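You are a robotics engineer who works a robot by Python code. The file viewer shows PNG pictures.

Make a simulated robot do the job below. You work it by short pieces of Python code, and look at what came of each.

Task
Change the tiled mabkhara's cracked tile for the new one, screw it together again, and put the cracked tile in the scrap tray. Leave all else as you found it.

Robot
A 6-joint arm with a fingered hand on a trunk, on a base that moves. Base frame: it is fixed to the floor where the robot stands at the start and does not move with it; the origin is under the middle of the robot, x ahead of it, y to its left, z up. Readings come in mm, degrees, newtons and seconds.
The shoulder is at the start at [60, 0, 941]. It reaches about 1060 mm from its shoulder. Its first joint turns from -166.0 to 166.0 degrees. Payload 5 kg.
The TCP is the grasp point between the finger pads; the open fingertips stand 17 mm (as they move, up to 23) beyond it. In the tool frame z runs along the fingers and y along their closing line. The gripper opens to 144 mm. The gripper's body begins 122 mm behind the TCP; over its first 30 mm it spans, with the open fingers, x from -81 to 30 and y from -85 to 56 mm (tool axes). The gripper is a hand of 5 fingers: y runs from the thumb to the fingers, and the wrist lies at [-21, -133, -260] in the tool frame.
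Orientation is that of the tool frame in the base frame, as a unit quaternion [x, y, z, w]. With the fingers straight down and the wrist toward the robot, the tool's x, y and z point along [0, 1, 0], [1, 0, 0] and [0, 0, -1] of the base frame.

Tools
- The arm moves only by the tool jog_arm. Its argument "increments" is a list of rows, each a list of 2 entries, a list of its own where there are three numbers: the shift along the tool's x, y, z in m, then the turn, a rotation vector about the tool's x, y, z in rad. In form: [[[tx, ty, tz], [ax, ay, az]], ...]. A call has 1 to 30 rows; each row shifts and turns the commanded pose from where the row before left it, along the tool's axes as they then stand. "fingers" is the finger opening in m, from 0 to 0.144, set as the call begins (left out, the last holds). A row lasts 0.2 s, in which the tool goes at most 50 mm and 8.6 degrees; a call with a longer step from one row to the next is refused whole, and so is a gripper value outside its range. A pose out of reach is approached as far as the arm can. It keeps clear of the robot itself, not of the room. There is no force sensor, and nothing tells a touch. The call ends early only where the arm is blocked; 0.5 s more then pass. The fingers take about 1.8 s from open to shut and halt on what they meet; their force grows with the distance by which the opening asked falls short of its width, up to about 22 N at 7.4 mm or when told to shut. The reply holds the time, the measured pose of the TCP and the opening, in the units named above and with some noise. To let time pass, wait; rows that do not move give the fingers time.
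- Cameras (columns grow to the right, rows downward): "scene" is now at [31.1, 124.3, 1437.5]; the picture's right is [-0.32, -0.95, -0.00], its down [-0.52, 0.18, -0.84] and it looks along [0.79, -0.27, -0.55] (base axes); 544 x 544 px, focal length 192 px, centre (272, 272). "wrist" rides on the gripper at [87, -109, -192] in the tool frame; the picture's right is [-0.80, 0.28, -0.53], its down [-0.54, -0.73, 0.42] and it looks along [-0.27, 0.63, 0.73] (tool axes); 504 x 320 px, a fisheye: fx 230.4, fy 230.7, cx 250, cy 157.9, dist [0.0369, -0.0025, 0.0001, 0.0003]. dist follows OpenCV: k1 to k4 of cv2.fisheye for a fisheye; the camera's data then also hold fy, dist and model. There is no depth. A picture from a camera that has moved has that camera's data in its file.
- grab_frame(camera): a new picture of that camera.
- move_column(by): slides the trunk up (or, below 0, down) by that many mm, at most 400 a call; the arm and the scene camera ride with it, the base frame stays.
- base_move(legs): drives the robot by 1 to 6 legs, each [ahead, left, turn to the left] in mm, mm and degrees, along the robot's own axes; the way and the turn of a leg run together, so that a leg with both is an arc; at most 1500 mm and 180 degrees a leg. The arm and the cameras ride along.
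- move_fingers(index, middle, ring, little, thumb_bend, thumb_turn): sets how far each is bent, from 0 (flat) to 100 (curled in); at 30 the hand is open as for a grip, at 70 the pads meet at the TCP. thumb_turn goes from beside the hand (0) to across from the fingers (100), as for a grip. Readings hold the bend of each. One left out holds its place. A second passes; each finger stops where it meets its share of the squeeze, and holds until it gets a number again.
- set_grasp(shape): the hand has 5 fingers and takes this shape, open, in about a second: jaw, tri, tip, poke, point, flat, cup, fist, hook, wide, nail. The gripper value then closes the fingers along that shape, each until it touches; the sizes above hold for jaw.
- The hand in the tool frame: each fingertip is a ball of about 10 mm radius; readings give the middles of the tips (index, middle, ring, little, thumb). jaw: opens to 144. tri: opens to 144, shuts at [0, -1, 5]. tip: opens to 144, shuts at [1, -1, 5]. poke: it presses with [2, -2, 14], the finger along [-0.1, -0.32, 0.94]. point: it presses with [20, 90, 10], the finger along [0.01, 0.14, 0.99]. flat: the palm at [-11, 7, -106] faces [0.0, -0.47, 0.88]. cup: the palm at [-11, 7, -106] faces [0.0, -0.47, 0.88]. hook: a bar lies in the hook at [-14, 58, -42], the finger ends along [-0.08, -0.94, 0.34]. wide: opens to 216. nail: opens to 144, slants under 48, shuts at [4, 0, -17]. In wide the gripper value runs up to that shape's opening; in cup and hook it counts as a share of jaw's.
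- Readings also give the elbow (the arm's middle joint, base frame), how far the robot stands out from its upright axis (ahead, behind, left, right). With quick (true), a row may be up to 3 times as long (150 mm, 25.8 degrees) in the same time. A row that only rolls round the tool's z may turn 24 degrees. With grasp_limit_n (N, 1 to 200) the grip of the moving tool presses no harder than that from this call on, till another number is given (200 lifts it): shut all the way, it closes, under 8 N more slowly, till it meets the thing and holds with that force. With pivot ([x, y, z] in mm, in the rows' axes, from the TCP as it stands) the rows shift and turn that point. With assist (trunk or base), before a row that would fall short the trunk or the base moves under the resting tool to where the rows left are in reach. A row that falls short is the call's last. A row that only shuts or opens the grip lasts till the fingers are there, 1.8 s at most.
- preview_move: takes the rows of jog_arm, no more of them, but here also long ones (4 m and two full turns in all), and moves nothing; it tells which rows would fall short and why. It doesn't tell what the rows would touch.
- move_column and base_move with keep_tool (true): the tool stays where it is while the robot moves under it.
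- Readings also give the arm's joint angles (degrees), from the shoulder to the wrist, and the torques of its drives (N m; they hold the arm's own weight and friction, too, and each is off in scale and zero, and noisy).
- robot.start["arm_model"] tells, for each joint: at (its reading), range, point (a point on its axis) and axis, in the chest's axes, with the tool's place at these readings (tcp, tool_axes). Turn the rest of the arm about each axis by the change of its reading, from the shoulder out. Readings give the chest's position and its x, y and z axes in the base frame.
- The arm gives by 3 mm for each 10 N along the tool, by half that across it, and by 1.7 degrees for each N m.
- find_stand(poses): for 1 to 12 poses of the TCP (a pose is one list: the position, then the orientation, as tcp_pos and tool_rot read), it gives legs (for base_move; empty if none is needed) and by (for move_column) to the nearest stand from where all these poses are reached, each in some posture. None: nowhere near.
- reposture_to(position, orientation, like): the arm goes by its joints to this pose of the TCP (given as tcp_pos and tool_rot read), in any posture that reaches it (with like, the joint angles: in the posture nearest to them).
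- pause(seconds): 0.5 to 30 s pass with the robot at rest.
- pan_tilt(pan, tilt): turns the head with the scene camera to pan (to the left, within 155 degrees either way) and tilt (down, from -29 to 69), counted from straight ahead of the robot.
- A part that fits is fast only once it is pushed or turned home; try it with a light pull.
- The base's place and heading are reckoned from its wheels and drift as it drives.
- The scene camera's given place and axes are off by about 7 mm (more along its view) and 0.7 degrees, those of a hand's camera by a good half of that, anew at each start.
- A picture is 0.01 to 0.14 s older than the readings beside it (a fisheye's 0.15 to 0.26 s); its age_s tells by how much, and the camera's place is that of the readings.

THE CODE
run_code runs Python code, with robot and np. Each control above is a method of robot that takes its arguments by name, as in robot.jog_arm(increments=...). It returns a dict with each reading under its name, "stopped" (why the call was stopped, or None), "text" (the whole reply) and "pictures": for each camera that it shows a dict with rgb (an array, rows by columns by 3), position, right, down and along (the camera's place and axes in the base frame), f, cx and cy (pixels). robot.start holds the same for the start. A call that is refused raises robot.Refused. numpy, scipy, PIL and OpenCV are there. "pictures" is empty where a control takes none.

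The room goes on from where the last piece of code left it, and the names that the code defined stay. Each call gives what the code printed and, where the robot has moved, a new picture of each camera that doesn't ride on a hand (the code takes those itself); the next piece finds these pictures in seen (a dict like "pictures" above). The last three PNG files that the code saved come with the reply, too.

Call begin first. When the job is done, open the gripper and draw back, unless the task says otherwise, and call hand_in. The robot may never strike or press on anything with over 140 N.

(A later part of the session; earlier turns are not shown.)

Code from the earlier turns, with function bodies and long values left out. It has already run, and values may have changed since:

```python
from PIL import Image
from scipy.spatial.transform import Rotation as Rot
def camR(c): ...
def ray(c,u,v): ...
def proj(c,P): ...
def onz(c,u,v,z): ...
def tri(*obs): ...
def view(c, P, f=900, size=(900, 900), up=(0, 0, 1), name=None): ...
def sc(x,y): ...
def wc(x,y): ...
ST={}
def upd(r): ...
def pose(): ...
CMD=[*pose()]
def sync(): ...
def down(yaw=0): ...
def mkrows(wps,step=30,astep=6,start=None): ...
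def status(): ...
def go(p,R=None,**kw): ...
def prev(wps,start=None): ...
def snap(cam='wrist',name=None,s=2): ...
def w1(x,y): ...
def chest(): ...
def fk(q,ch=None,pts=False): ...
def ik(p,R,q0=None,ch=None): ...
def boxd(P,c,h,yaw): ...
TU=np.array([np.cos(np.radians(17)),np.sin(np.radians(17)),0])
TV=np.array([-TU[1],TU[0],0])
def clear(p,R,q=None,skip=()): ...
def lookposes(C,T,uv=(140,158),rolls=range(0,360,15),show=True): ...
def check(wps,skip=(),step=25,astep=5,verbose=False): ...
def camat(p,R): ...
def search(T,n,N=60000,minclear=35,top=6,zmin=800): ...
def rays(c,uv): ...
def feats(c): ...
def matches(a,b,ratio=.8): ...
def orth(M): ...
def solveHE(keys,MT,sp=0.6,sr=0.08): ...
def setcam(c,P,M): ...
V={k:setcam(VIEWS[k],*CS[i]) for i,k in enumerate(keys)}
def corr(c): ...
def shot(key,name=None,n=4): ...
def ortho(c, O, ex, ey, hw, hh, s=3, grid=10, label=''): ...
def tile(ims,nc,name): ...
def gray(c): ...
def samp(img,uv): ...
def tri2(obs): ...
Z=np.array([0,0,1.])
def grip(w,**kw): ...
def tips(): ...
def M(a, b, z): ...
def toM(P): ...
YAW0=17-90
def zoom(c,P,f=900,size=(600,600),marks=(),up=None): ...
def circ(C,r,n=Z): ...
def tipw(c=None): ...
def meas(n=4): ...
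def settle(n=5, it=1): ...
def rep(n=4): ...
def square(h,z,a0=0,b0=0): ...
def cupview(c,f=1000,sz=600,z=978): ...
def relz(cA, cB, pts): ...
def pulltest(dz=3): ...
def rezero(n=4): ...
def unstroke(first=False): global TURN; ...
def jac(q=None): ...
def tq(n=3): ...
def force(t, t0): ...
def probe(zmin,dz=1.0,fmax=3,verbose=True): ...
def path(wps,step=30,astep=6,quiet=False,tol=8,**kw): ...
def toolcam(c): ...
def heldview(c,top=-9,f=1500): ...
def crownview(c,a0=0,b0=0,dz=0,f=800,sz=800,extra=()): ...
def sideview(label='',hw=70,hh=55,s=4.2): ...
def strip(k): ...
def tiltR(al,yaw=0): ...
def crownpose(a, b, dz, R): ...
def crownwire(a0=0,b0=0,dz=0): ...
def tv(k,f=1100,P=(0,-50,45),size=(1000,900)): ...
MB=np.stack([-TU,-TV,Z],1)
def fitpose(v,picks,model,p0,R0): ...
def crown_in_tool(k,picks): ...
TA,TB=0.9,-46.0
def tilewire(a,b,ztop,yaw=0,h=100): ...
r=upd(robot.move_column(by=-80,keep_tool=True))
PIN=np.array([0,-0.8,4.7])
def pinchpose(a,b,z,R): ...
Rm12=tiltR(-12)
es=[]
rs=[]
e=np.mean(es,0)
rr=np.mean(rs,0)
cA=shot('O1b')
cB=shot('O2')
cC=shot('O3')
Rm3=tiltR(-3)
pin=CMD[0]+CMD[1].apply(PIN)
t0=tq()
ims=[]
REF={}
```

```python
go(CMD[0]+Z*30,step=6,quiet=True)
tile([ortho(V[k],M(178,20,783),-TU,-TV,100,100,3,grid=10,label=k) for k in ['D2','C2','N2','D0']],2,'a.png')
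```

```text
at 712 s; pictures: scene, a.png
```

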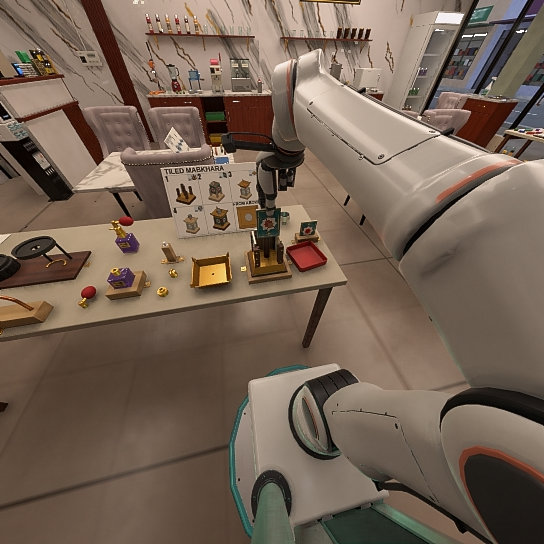

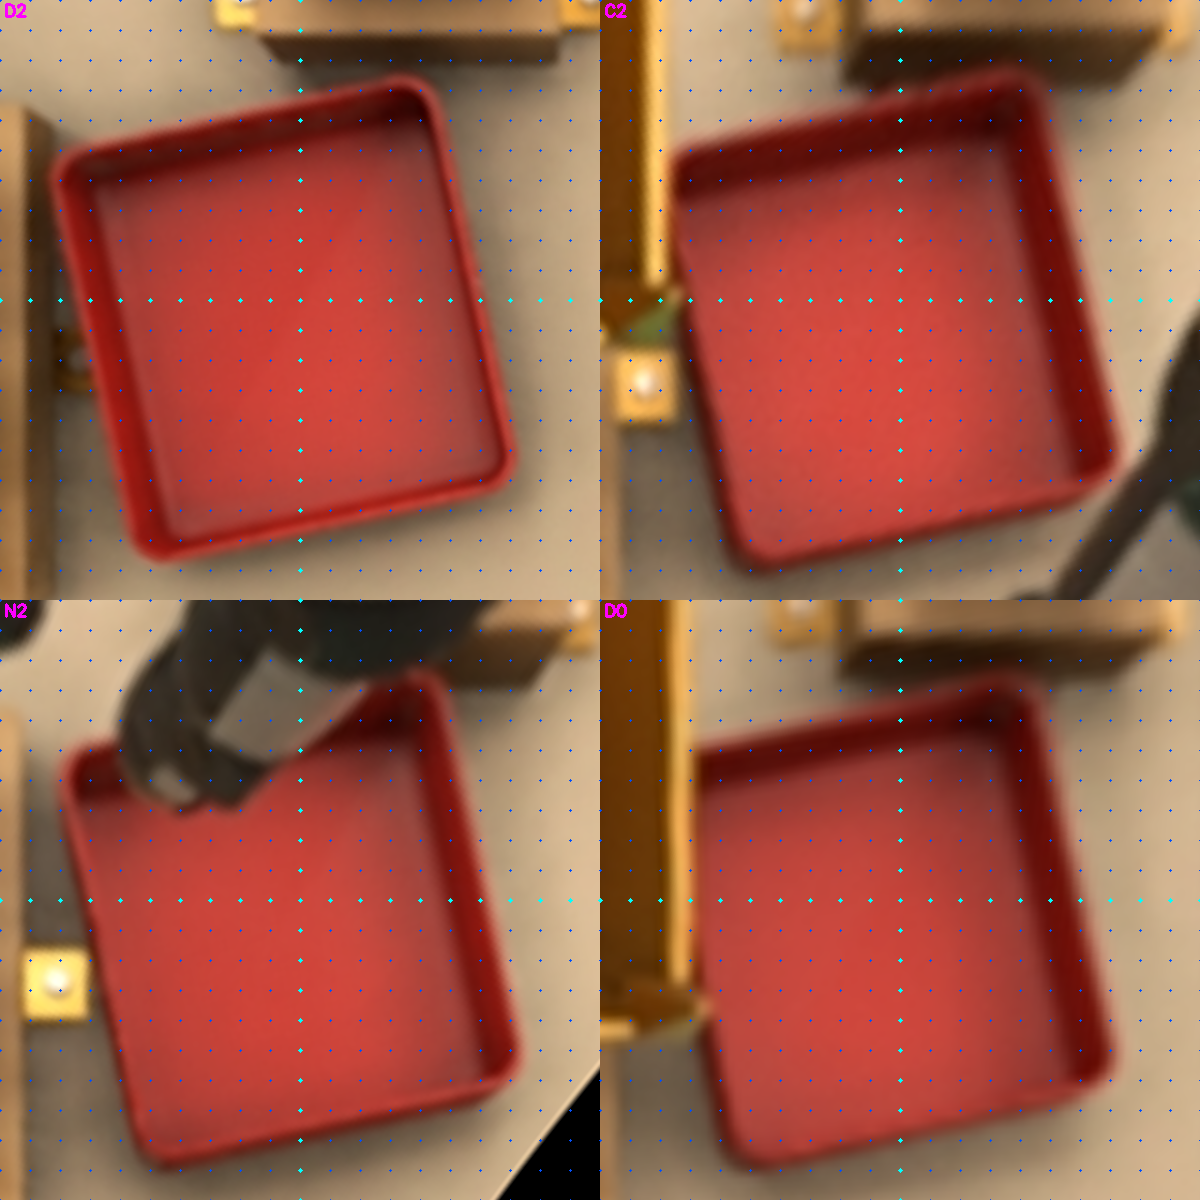

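```python
TC=np.array([174.5,13.5]);TR=12.5;TF=762
def laypose(yaw,beta,al,half):
    # yaw: hand yaw rel. YAW0; tile foot stays at the tray side in the +y(tool) direction; beta: tile lean from vertical
    R=tiltR(al,yaw);d=down(YAW0+yaw).apply([0,1,0])
    foot=M(*TC,TF)+d*half
    pin=foot+91.5*(-d*np.sin(np.radians(beta))+Z*np.cos(np.radians(beta)))+Z*3*np.sin(np.radians(beta))
    return pin-R.apply(PIN),R
for yaw,half in [(TR,52),(TR+90,50),(TR+45,48)]:
    print('yaw',yaw);q=np.array(ST['joint angles'])
    for y in np.linspace(0,yaw,5): q,e=ik(M(*TC,960),tiltR(-3,y),q)
    for beta,al in [(0,-3),(15,-15),(30,-27),(45,-36),(60,-42),(70,-45)]:
        p,R=laypose(yaw,beta,al,half);q,e=ik(p,R,q);print(beta,al,toM(p).round(),q.round(),round(e,1),clear(p,R,q,skip=('tray','table')))
```

```text
yaw 12.5
0 -3 [163.  65. 858.] [ 20.   6.   0. 104.  21.  46. -65.] 0.0 (-15, 'tile')
15 -15 [168.  41. 856.] [ 25.  -2.   0. 118.  50.  40. -92.] 0.0 (-6, 'tile')
30 -27 [173.  18. 847.] [  31.   -5.    0.  130.   79.   46. -126.] 0.0 (17, 'tile')
45 -36 [178.  -1. 833.] [  37.   -4.    0.  138.   91.   58. -149.] 0.0 (21, 'tile')
60 -42 [181. -16. 814.] [  40.    0.    0.  142.   94.   70. -165.] 0.0 (23, 'tile')
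70 -45 [182. -22. 800.] [  42.    3.    0.  144.   94.   77. -172.] 2.3 (30, 'tile')
yaw 102.5
0 -3 [125.   3. 858.] [  20.   28.    0.   74.  -11.  125. -168.] 0.0 (-38, 'mab')
15 -15 [149.   8. 856.] [  24.   34.    0.   69.   -9.  134. -172.] 26.5 (-21, 'mab')
30 -27 [172.  13. 847.] [  27.   40.    0.   66.   -4.  138. -172.] 62.9 (-7, 'tile')
45 -36 [191.  17. 833.] [  30.   46.    0.   62.   -1.  142. -172.] 88.5 (-5, 'tile')
60 -42 [206.  20. 814.] [  32.   51.    0.   58.    1.  145. -172.] 104.9 (-6, 'tile')
70 -45 [212.  22. 800.] [  32.   55.    0.   56.    2.  146. -172.] 112.7 (-7, 'tile')
yaw 57.5
0 -3 [134.  40. 858.] [  23.   17.    0.   90.   18.   85. -119.] 0.0 (-5, 'tile')
15 -15 [154.  26. 856.] [  31.   17.    0.   95.   28.   91. -134.] 0.0 (-7, 'mab')
30 -27 [174.  14. 847.] [  38.   21.    0.   98.   34.   99. -149.] 0.0 (-3, 'tile')
45 -36 [190.   3. 833.] [  42.   26.    0.  100.   36.  108. -161.] 0.0 (6, 'tile')
60 -42 [203.  -5. 814.] [  45.   30.    0.  100.   36.  114. -169.] 0.0 (11, 'tile')
70 -45 [209.  -8. 800.] [  46.   33.    0.   99.   35.  116. -172.] 5.7 (2, 'tile')
at 712 s; pictures: none, as the robot has not moved
```

```python
HALF=54
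pA,RA=laypose(TR,33,-38,HALF)
wp=[(M(150,-30,1045),tiltR(-3)),(pA+Z*130,tiltR(-20,TR)),(pA+Z*70,RA),(pA+Z*18,RA)]
check(wp,skip=('tray','table'),verbose=True);prev(wp+[laypose(TR,68,-42,HALF)])
path(wp,step=14,astep=2.5)
c=shot('Q0')
def traywire():
    R=Rot.from_euler('z',TR,degrees=True)
    return [np.array([M(*TC,z)+R.apply(MB@[i*ha,j*hb,0]) for i,j in[(1,1),(1,-1),(-1,-1),(-1,1),(1,1)]]) for z,ha,hb in((783,66,70),(762,61,65))]
Image.fromarray(zoom(c,M(*TC,800),1200,(900,900),traywire())).save('a.png')
S7=snap('scene');Image.fromarray(zoom(S7,M(*TC,800),2200,(800,800))).save('b.png')
```

```text
[ 554.6   -56.92 1045.  ] [ 19. -13.   0.  98.  -4.  68. -42.] (110, 'mab')
[ 544.83 -107.34  974.57] [ 29. -11.   0. 113.  41.  52. -86.] (82, 'mab')
[ 544.83 -107.34  914.57] [  35.  -10.    0.  132.   85.   55. -135.] (70, 'mab')
[ 544.83 -107.34  862.57] [  35.   -5.    0.  136.   91.   58. -146.] (33, 'tile')
worst (33, 'tile', array([ 545., -107.,  863.])) max dq 12.9 end q [  35.   -5.    0.  136.   91.   58. -146.]
every row is in reach
fingertips at the last pose, as now bent (base frame): [[543.0, -78.0, 808.0], [521.0, -92.0, 807.0], [462.0, -35.0, 870.0], [445.0, -37.0, 874.0], [523.0, -69.0, 793.0]]
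t 719.0 tcp [ 543.3 -106.2  864. ] err [-1.53  1.14  1.43] rot err [ 0.48  0.05 -0.19] w 2.3 J [35.3, -5.6, 0.0, 135.6, 90.6, 57.1, -145.1] stop None
at 720 s; pictures: scene, a.png, b.png
```

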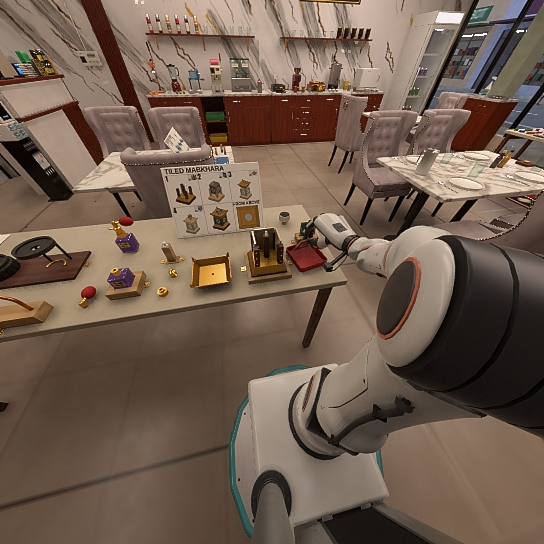

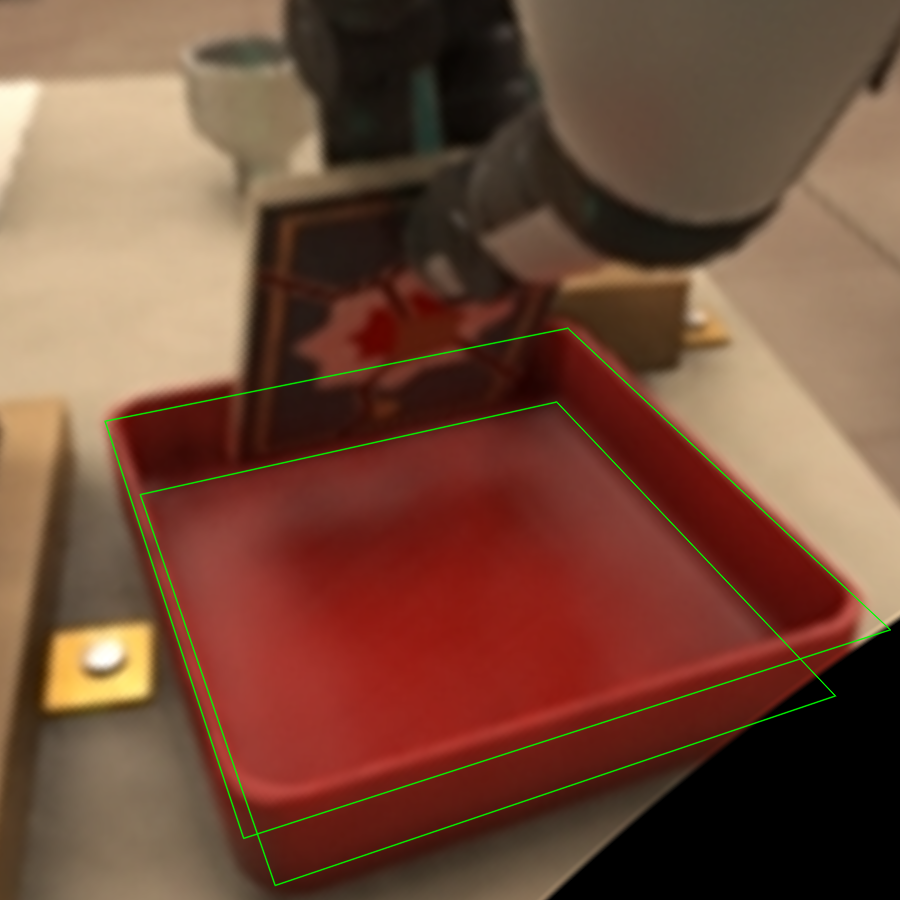

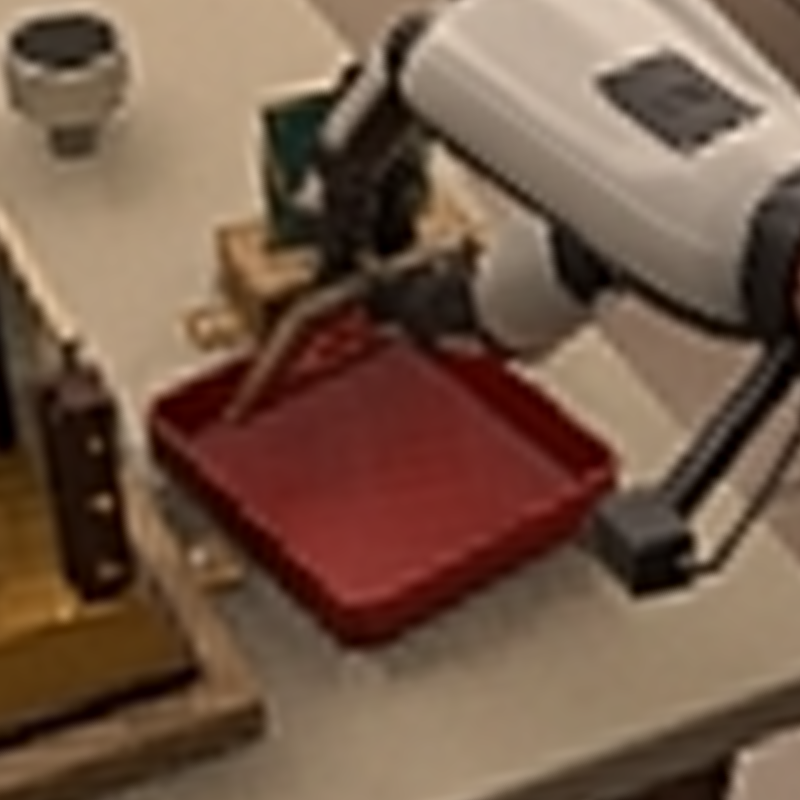

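```python
t0=tq()
for dz in (12,8,5,2,0):
    go(pA+Z*dz,RA,step=3,quiet=True);F=force(tq(1),t0);print(dz,toM(ST['tcp_pos']),F)
    if F[2]>3: break
grip(0,grasp_limit_n=6)
ims=[]
for beta,al in [(42,-39),(52,-41),(62,-42)]:
    go(*laypose(TR,beta,al,HALF),step=3,astep=1,quiet=True);F=force(tq(1),t0);print(beta,toM(ST['tcp_pos']),F,ST['joint angles'])
    c=shot('Q1');ims.append(zoom(c,M(*TC,790),800,(600,600),traywire()))
    if F[2]>9: break
S7=snap('scene');ims.append(zoom(S7,M(*TC,800),2000,(600,600)))
tile(ims,2,'a.png')
```

```text
12 [174.91  13.49 856.2 ] [ 0.37  1.75 -0.9 ]
8 [174.46  13.74 852.6 ] [ 0.86  3.31 -1.44]
5 [174.63  13.27 851.  ] [ 0.92  3.49 -1.73]
2 [173.91  12.96 847.4 ] [0.83 2.48 0.05]
0 [175.41  13.76 846.3 ] [ 0.82  3.54 -0.22]
42 [178.55   1.82 837.2 ] [0.92 2.83 0.79] [37.0, -3.4, 0.0, 138.7, 93.1, 61.3, -153.6]
52 [180.23  -9.46 826.  ] [ 1.33  5.86 -0.18] [39.0, -2.0, 0.0, 141.0, 93.7, 66.4, -159.5]
62 [181.23 -16.78 813.8 ] [2.56 6.66 0.68] [40.4, -0.3, 0.0, 142.6, 94.1, 69.8, -164.3]
at 735 s; pictures: scene, a.png
```

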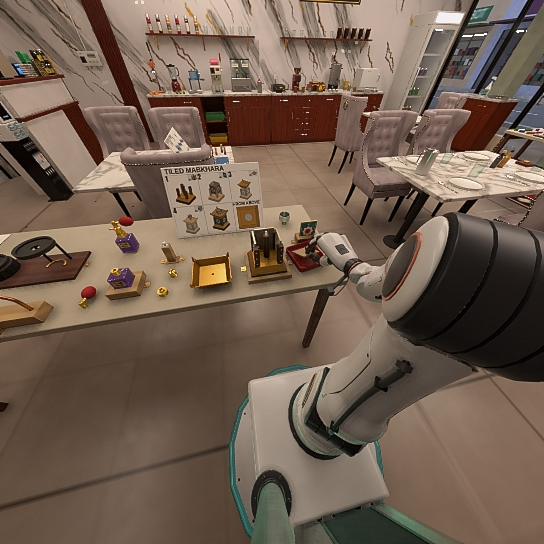

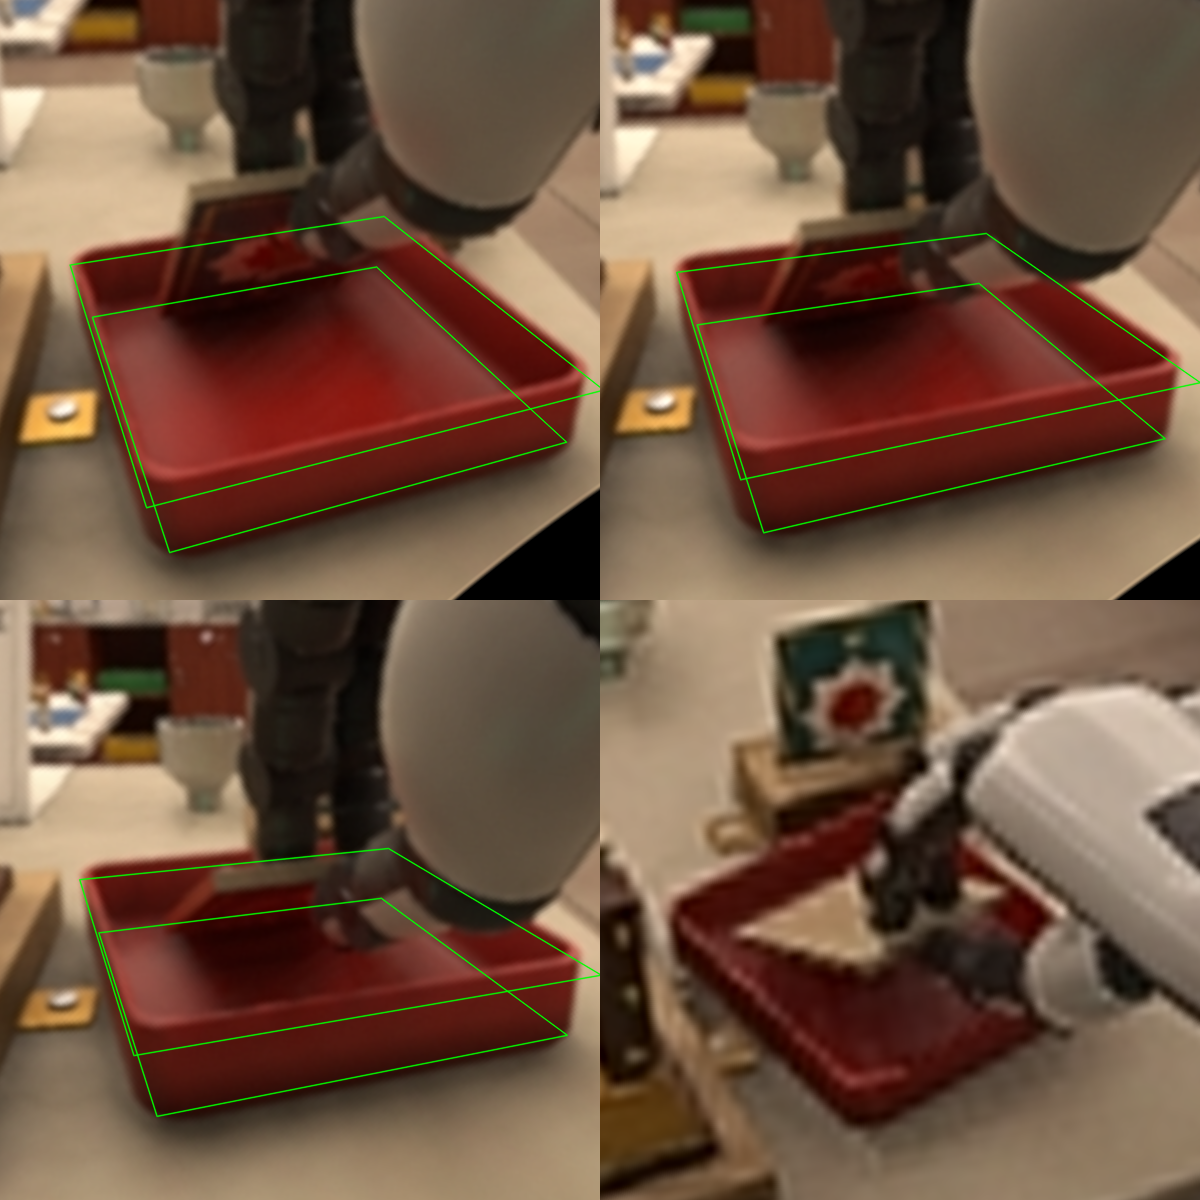

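```python
t0=tq()
go(*laypose(TR,68,-42,HALF),step=2,astep=1,quiet=True);print(force(tq(1),t0))
grip(12);upd(robot.pause(seconds=.5));c1=shot('Q2')
grip(20);upd(robot.pause(seconds=.5));c2=shot('Q3');print(force(tq(1),t0))
d=down(YAW0+TR).apply([0,1,0])
go(CMD[0]-d*14+Z*9,step=1.5,quiet=True);c3=shot('Q4')
go(CMD[0]-d*10+Z*30,step=4,quiet=True);c4=shot('Q5')
tile([zoom(c,M(*TC,785),800,(600,600)) for c in (c1,c2,c3,c4)],2,'a.png')
```

```text
[-0.25  1.09  0.35]
[-1.05  2.37  8.49]
at 749 s; pictures: scene, a.png
```

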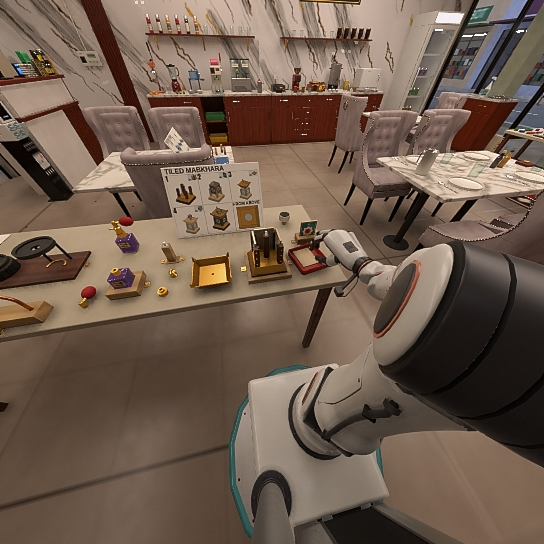

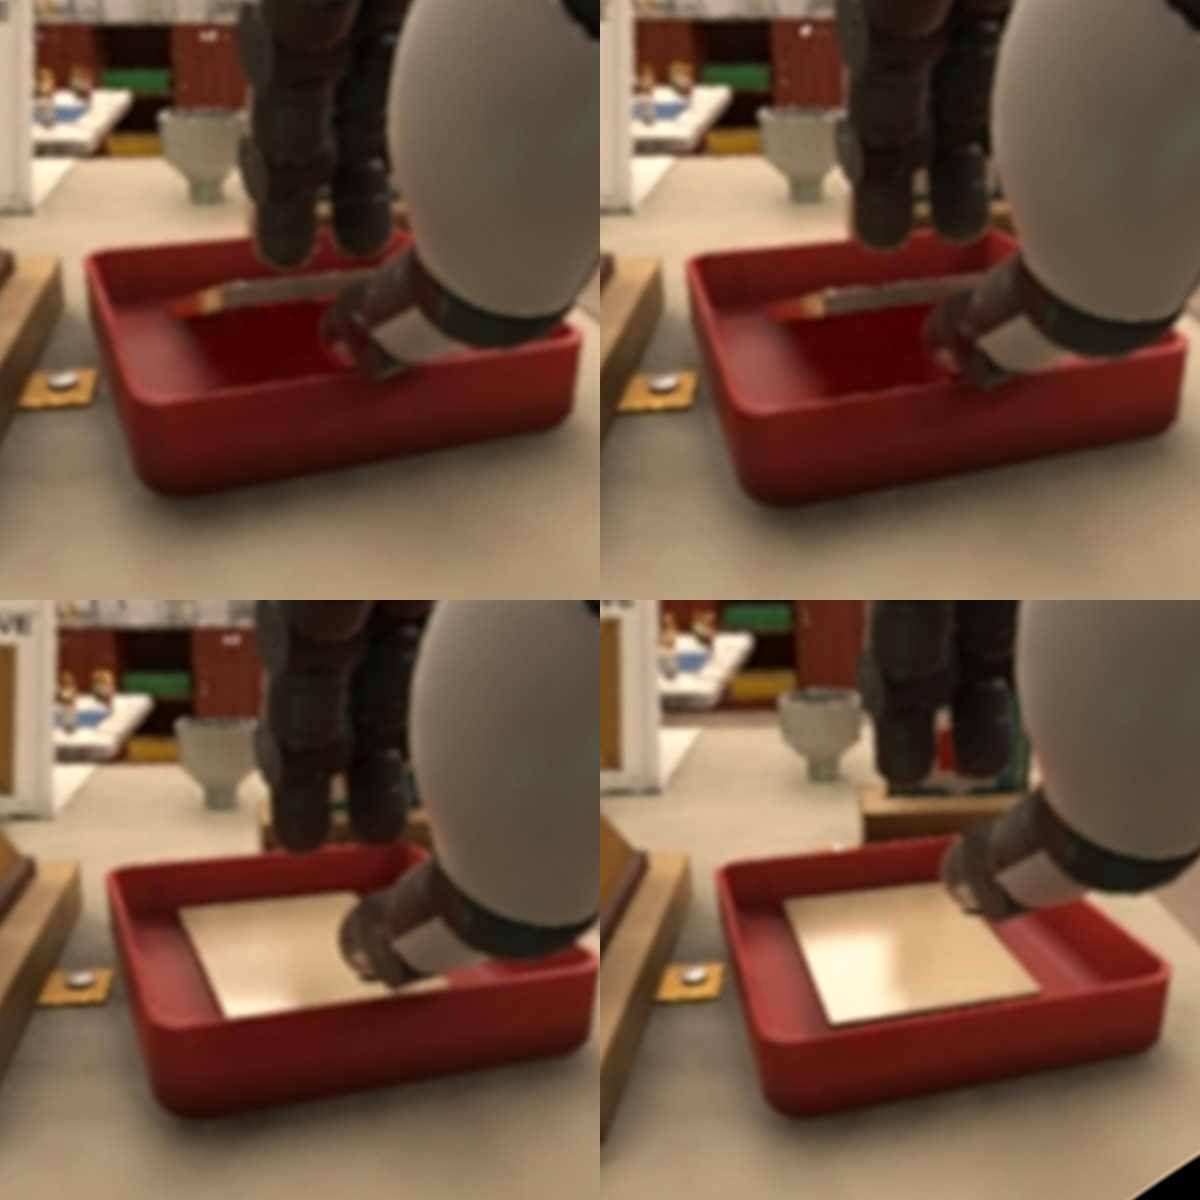

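```python
wp=[(CMD[0]+Z*80,None),(M(150,0,980),tiltR(-3)),(M(87,65,980),down(YAW0)),(M(87,65,955),None)]
check(wp);path(wp,astep=4);c=shot('R0')
go(M(87,20,960),quiet=True);c=shot('R1')
go(M(120,65,960),quiet=True);c=shot('R2')
tile([ortho(V[k],M(0,-40,903),-TU,-TV,65,25,9,grid=5,label=k) for k in ['R0','R1','R2']],1,'a.png')
NA,NB,NZ=213.8,132,859.5
go(pinchpose(NA,NB,920,Rm3),Rm3,quiet=True);c0=shot('R3')
es=[];rs=[]
for z in (905,899,893,887,881,876):
    go(pinchpose(NA,NB,z,Rm3),Rm3,quiet=True);es.append(pose()[0]-CMD[0]);rs.append((pose()[1]*CMD[1].inv()).as_rotvec())
print(np.array(es)@MB,np.degrees(np.mean(rs,0))@MB)
c=shot('R4')
tile([zoom(c_,M(NA,NB,835),1500,(750,800),tilewire(NA,NB,NZ)) for c_ in (c0,c)],2,'b.png')
```

```text
worst (6, 'mab', array([ 643., -129.,  955.])) max dq 13.8 end q [  6.   0.   0.  96.  -8.  55. -25.]
t 753.7 tcp [ 641.9 -130.6  954.3] err [-0.72 -1.25 -0.7 ] rot err [0.4  0.41 0.02] w 18.8 J [6.5, 0.6, 0.0, 95.1, -9.0, 56.1, -25.0] stop None
[[-0.1   0.31 -1.34]
 [-0.41  0.31 -1.14]
 [ 0.09  0.57 -0.74]
 [-0.12 -0.1   0.56]
 [ 0.06 -0.88 -0.44]
 [-0.85  0.23 -1.34]] [-0.57 -0.03 -0.09]
at 764 s; pictures: scene, a.png, b.png
```

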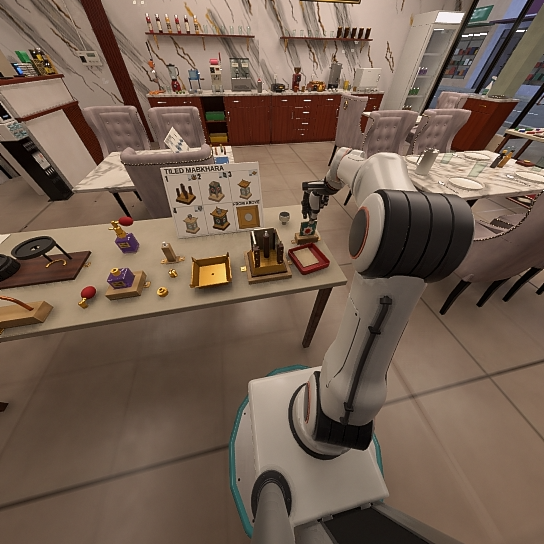

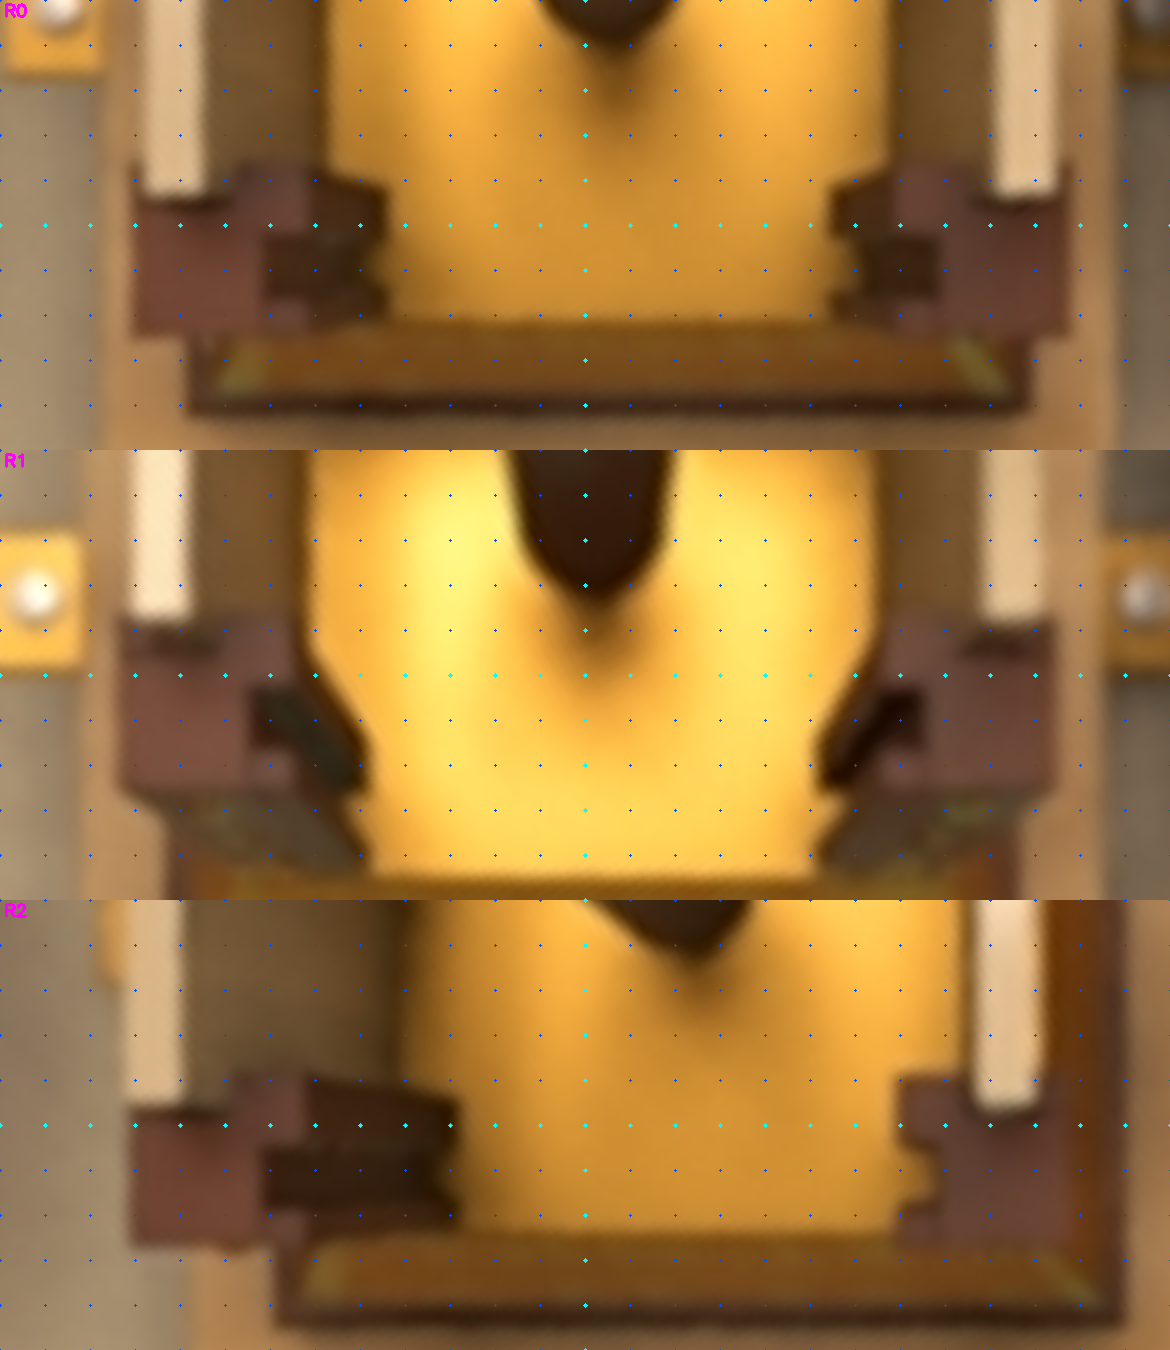

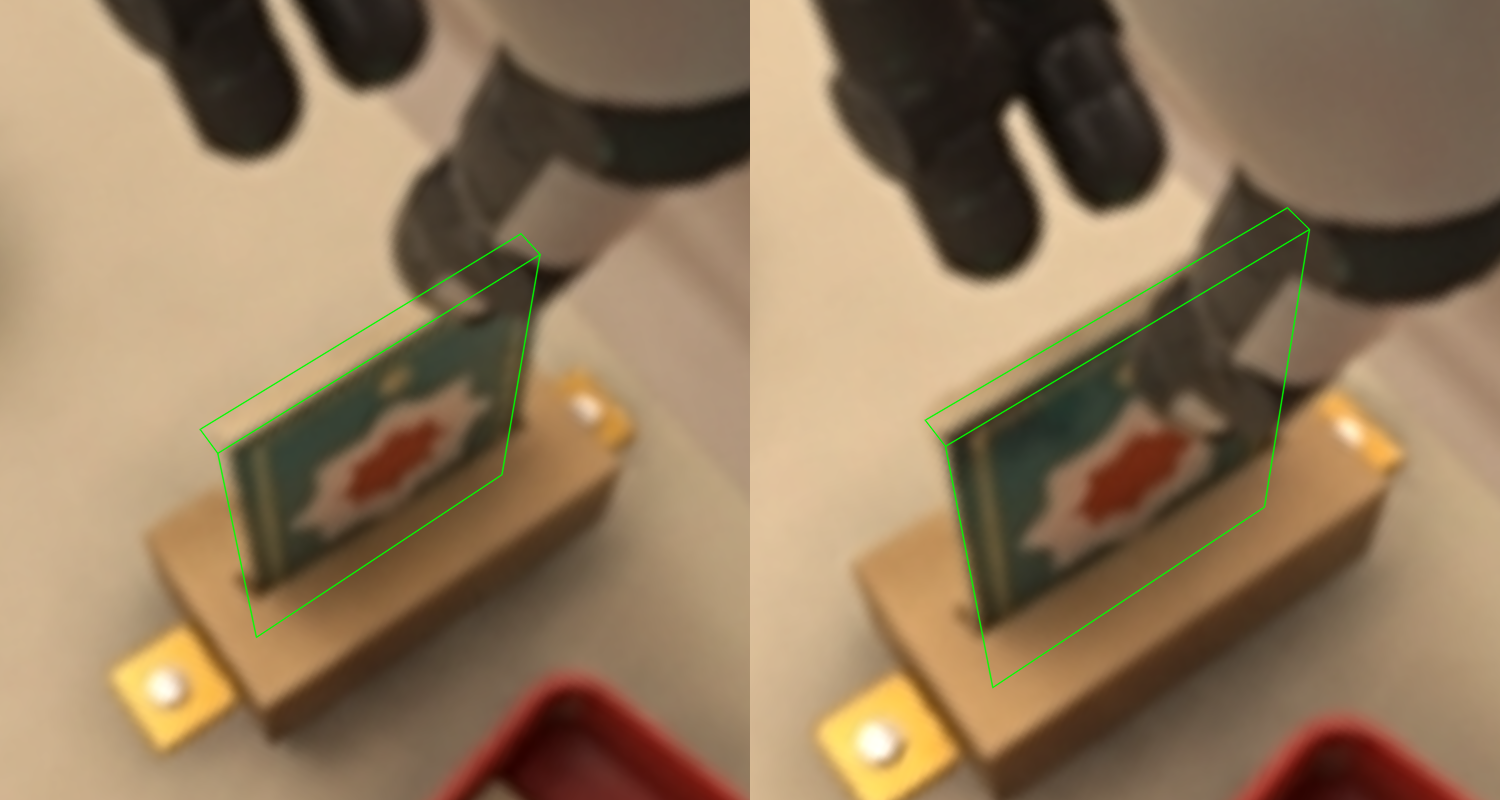

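```python
CMD[0]=CMD[0]+np.mean(es,0);CMD[1]=Rot.from_rotvec(np.mean(rs,0))*CMD[1]
NA,NB,NZ=214.7,132.5,860.3
go(pinchpose(NA,NB,868,Rm3),Rm3,quiet=True);t0=tq()
go(pinchpose(NA,NB,NZ-9.5,Rm3),step=3,quiet=True);print(force(tq(),t0));t0=tq();cA=shot('S0')
grip(0,grasp_limit_n=12);upd(robot.pause(seconds=1));rep(1);print(force(tq(),t0));cB=shot('S1')
for dz in (4,10,16,15):
    go(CMD[0]+Z*dz,step=2.5,quiet=True);print(toM(ST['tcp_pos']),force(tq(2),t0))
cC=shot('S2')
def tvt(k,f=1600,size=(650,750)): return view(toolcam(V[k]),(0,0,35),f,size,up=(0,0,-1))
tile([tvt(k)['rgb'] for k in ('S0','S1','S2','P101')],2,'a.png')
```

```text
[ 0.13  0.33 -0.18]
M [215.18 132.21 856.3 ] err(a,b,z) [ 0.48 -0.84  0.76] rot [ 0.09  0.11 -0.09] w 0.1 tips [[12.9, 9.0, 6.1], [-12.5, 9.6, 5.0], [0.6, -12.9, 3.6]] tq [-1.4, -28.06, 1.97, -18.22, 0.95, -1.61, 0.06]
[-0.18  0.06 -0.71]
[214.71 132.04 859.2 ] [-0.28  0.55 -0.99]
[215.4  130.89 869.5 ] [ 0.17 -0.15 -0.85]
[214.92 131.03 885.2 ] [-0.33 -0.72 -0.52]
[216.16 132.01 902.5 ] [-0.22 -0.85 -0.46]
at 785 s; pictures: scene, a.png
```

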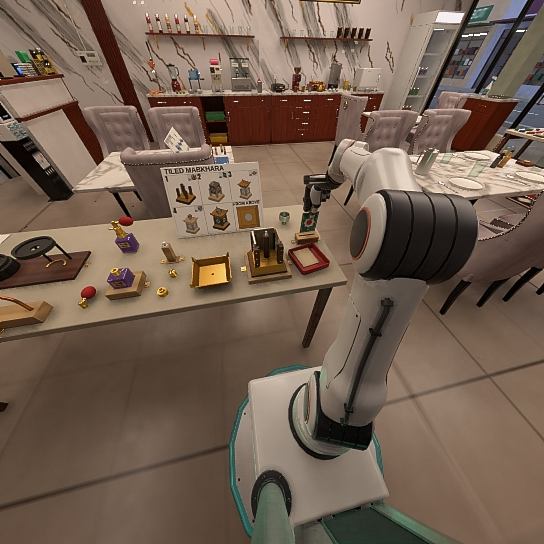

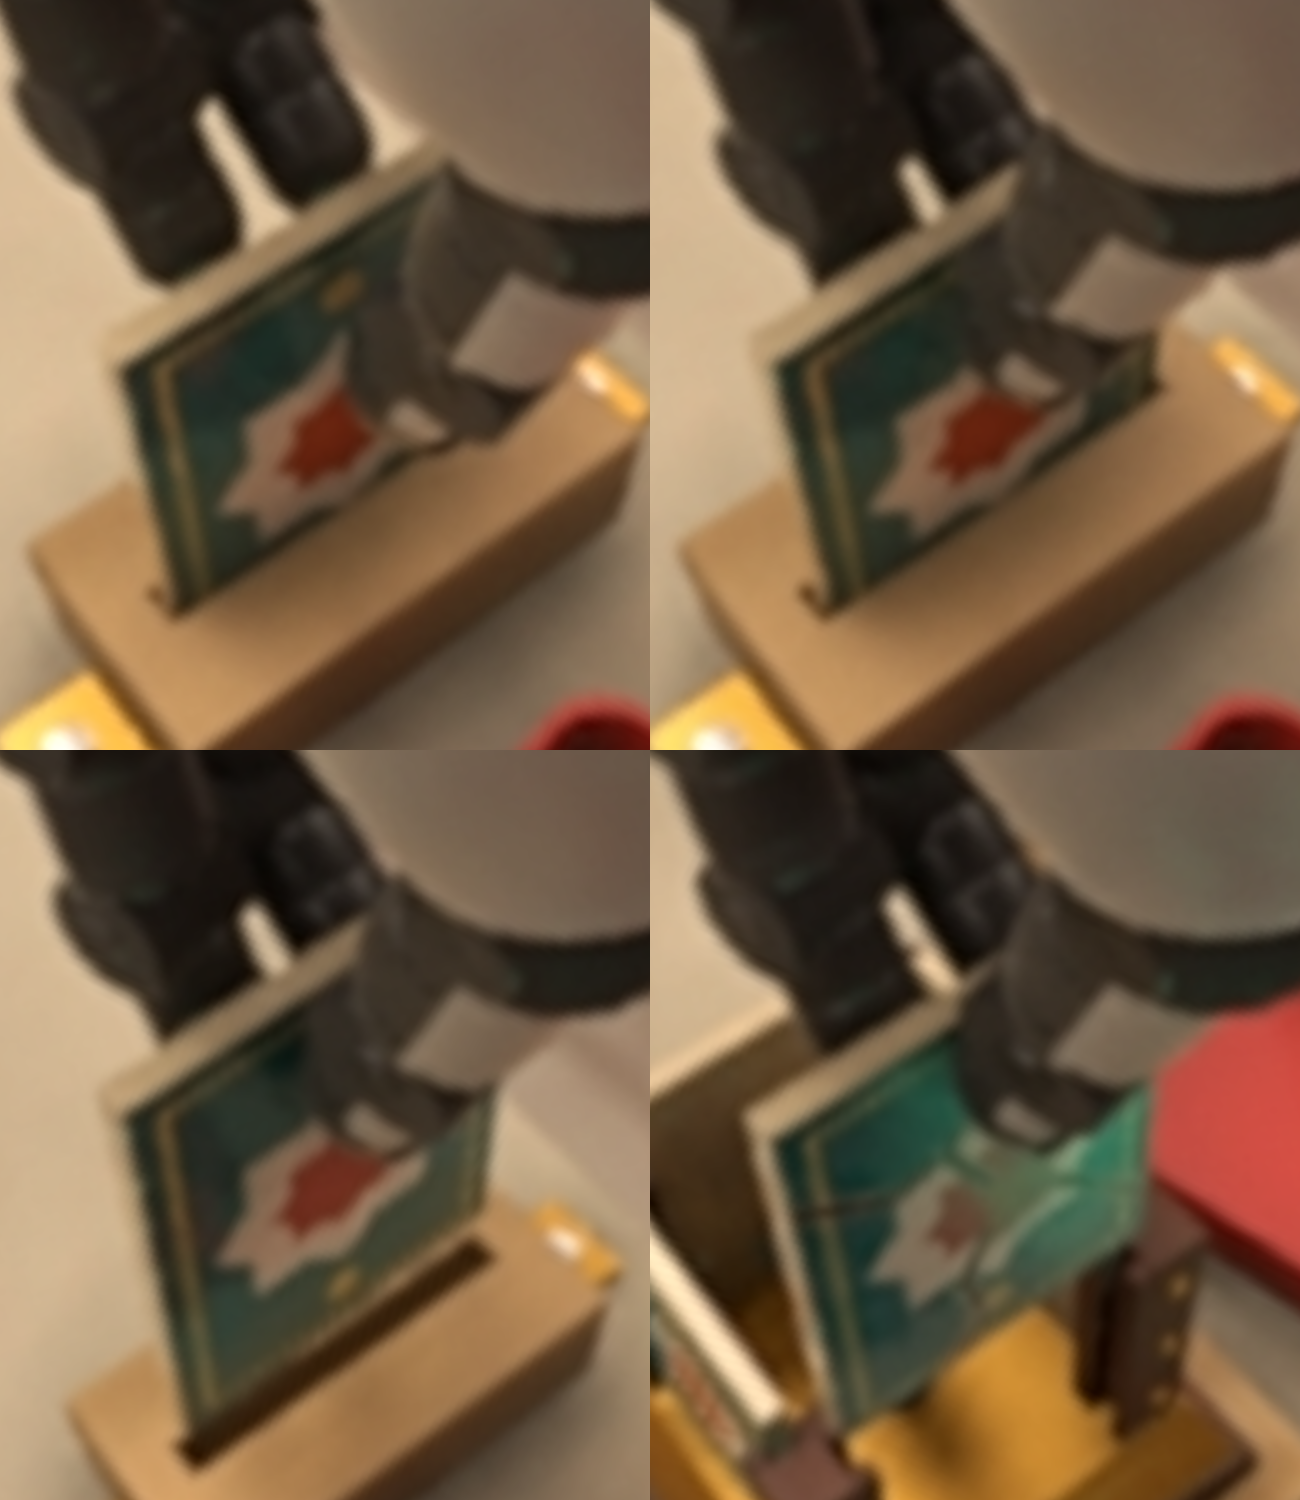

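```python
wp=[(CMD[0]*[1,1,0]+Z*1000,None),(pinchpose(120,40,1050,Rm3),None),(pinchpose(TA,TB,1050,Rm3),None)]
check(wp);path(wp,step=15,quiet=True)
es=[];rs=[]
for z in (1040,1032,1024,1018,1012,1006):
    go(pinchpose(TA,TB,z,Rm3),Rm3,step=4,quiet=True);es.append(pose()[0]-CMD[0]);rs.append((pose()[1]*CMD[1].inv()).as_rotvec())
print(np.mean(es,0)@MB,np.std(np.array(es)@MB,0),np.degrees(np.mean(rs,0))@MB)
c=shot('T0');print(toM(c['tcp']),toM(V['P101']['tcp']),toM(V['P91']['tcp']),np.degrees((c['R']*V['P91']['R'].inv()).as_rotvec())@MB)
def tvt(k,f=2200,size=(750,800),P=(5,0,70)): return view(toolcam(V[k]),P,f,size,up=(0,0,-1))
tile([tvt(k)['rgb'] for k in ('T0','P101','P83','P91')],2,'a.png')
```

```text
worst (50, 'tile', array([ 540., -232.,  925.])) max dq 4.2 end q [ -6. -19.   0. 101. -22.  68. -13.]
[ 0.98 -3.41  1.55] [0.42 0.79 0.47] [0.16 0.18 0.33]
[   1.26  -47.92 1011.8 ] [   0.78  -46.41 1014.9 ] [   1.62  -45.73 1004.7 ] [0.26 0.17 0.7 ]
at 797 s; pictures: scene, a.png
```

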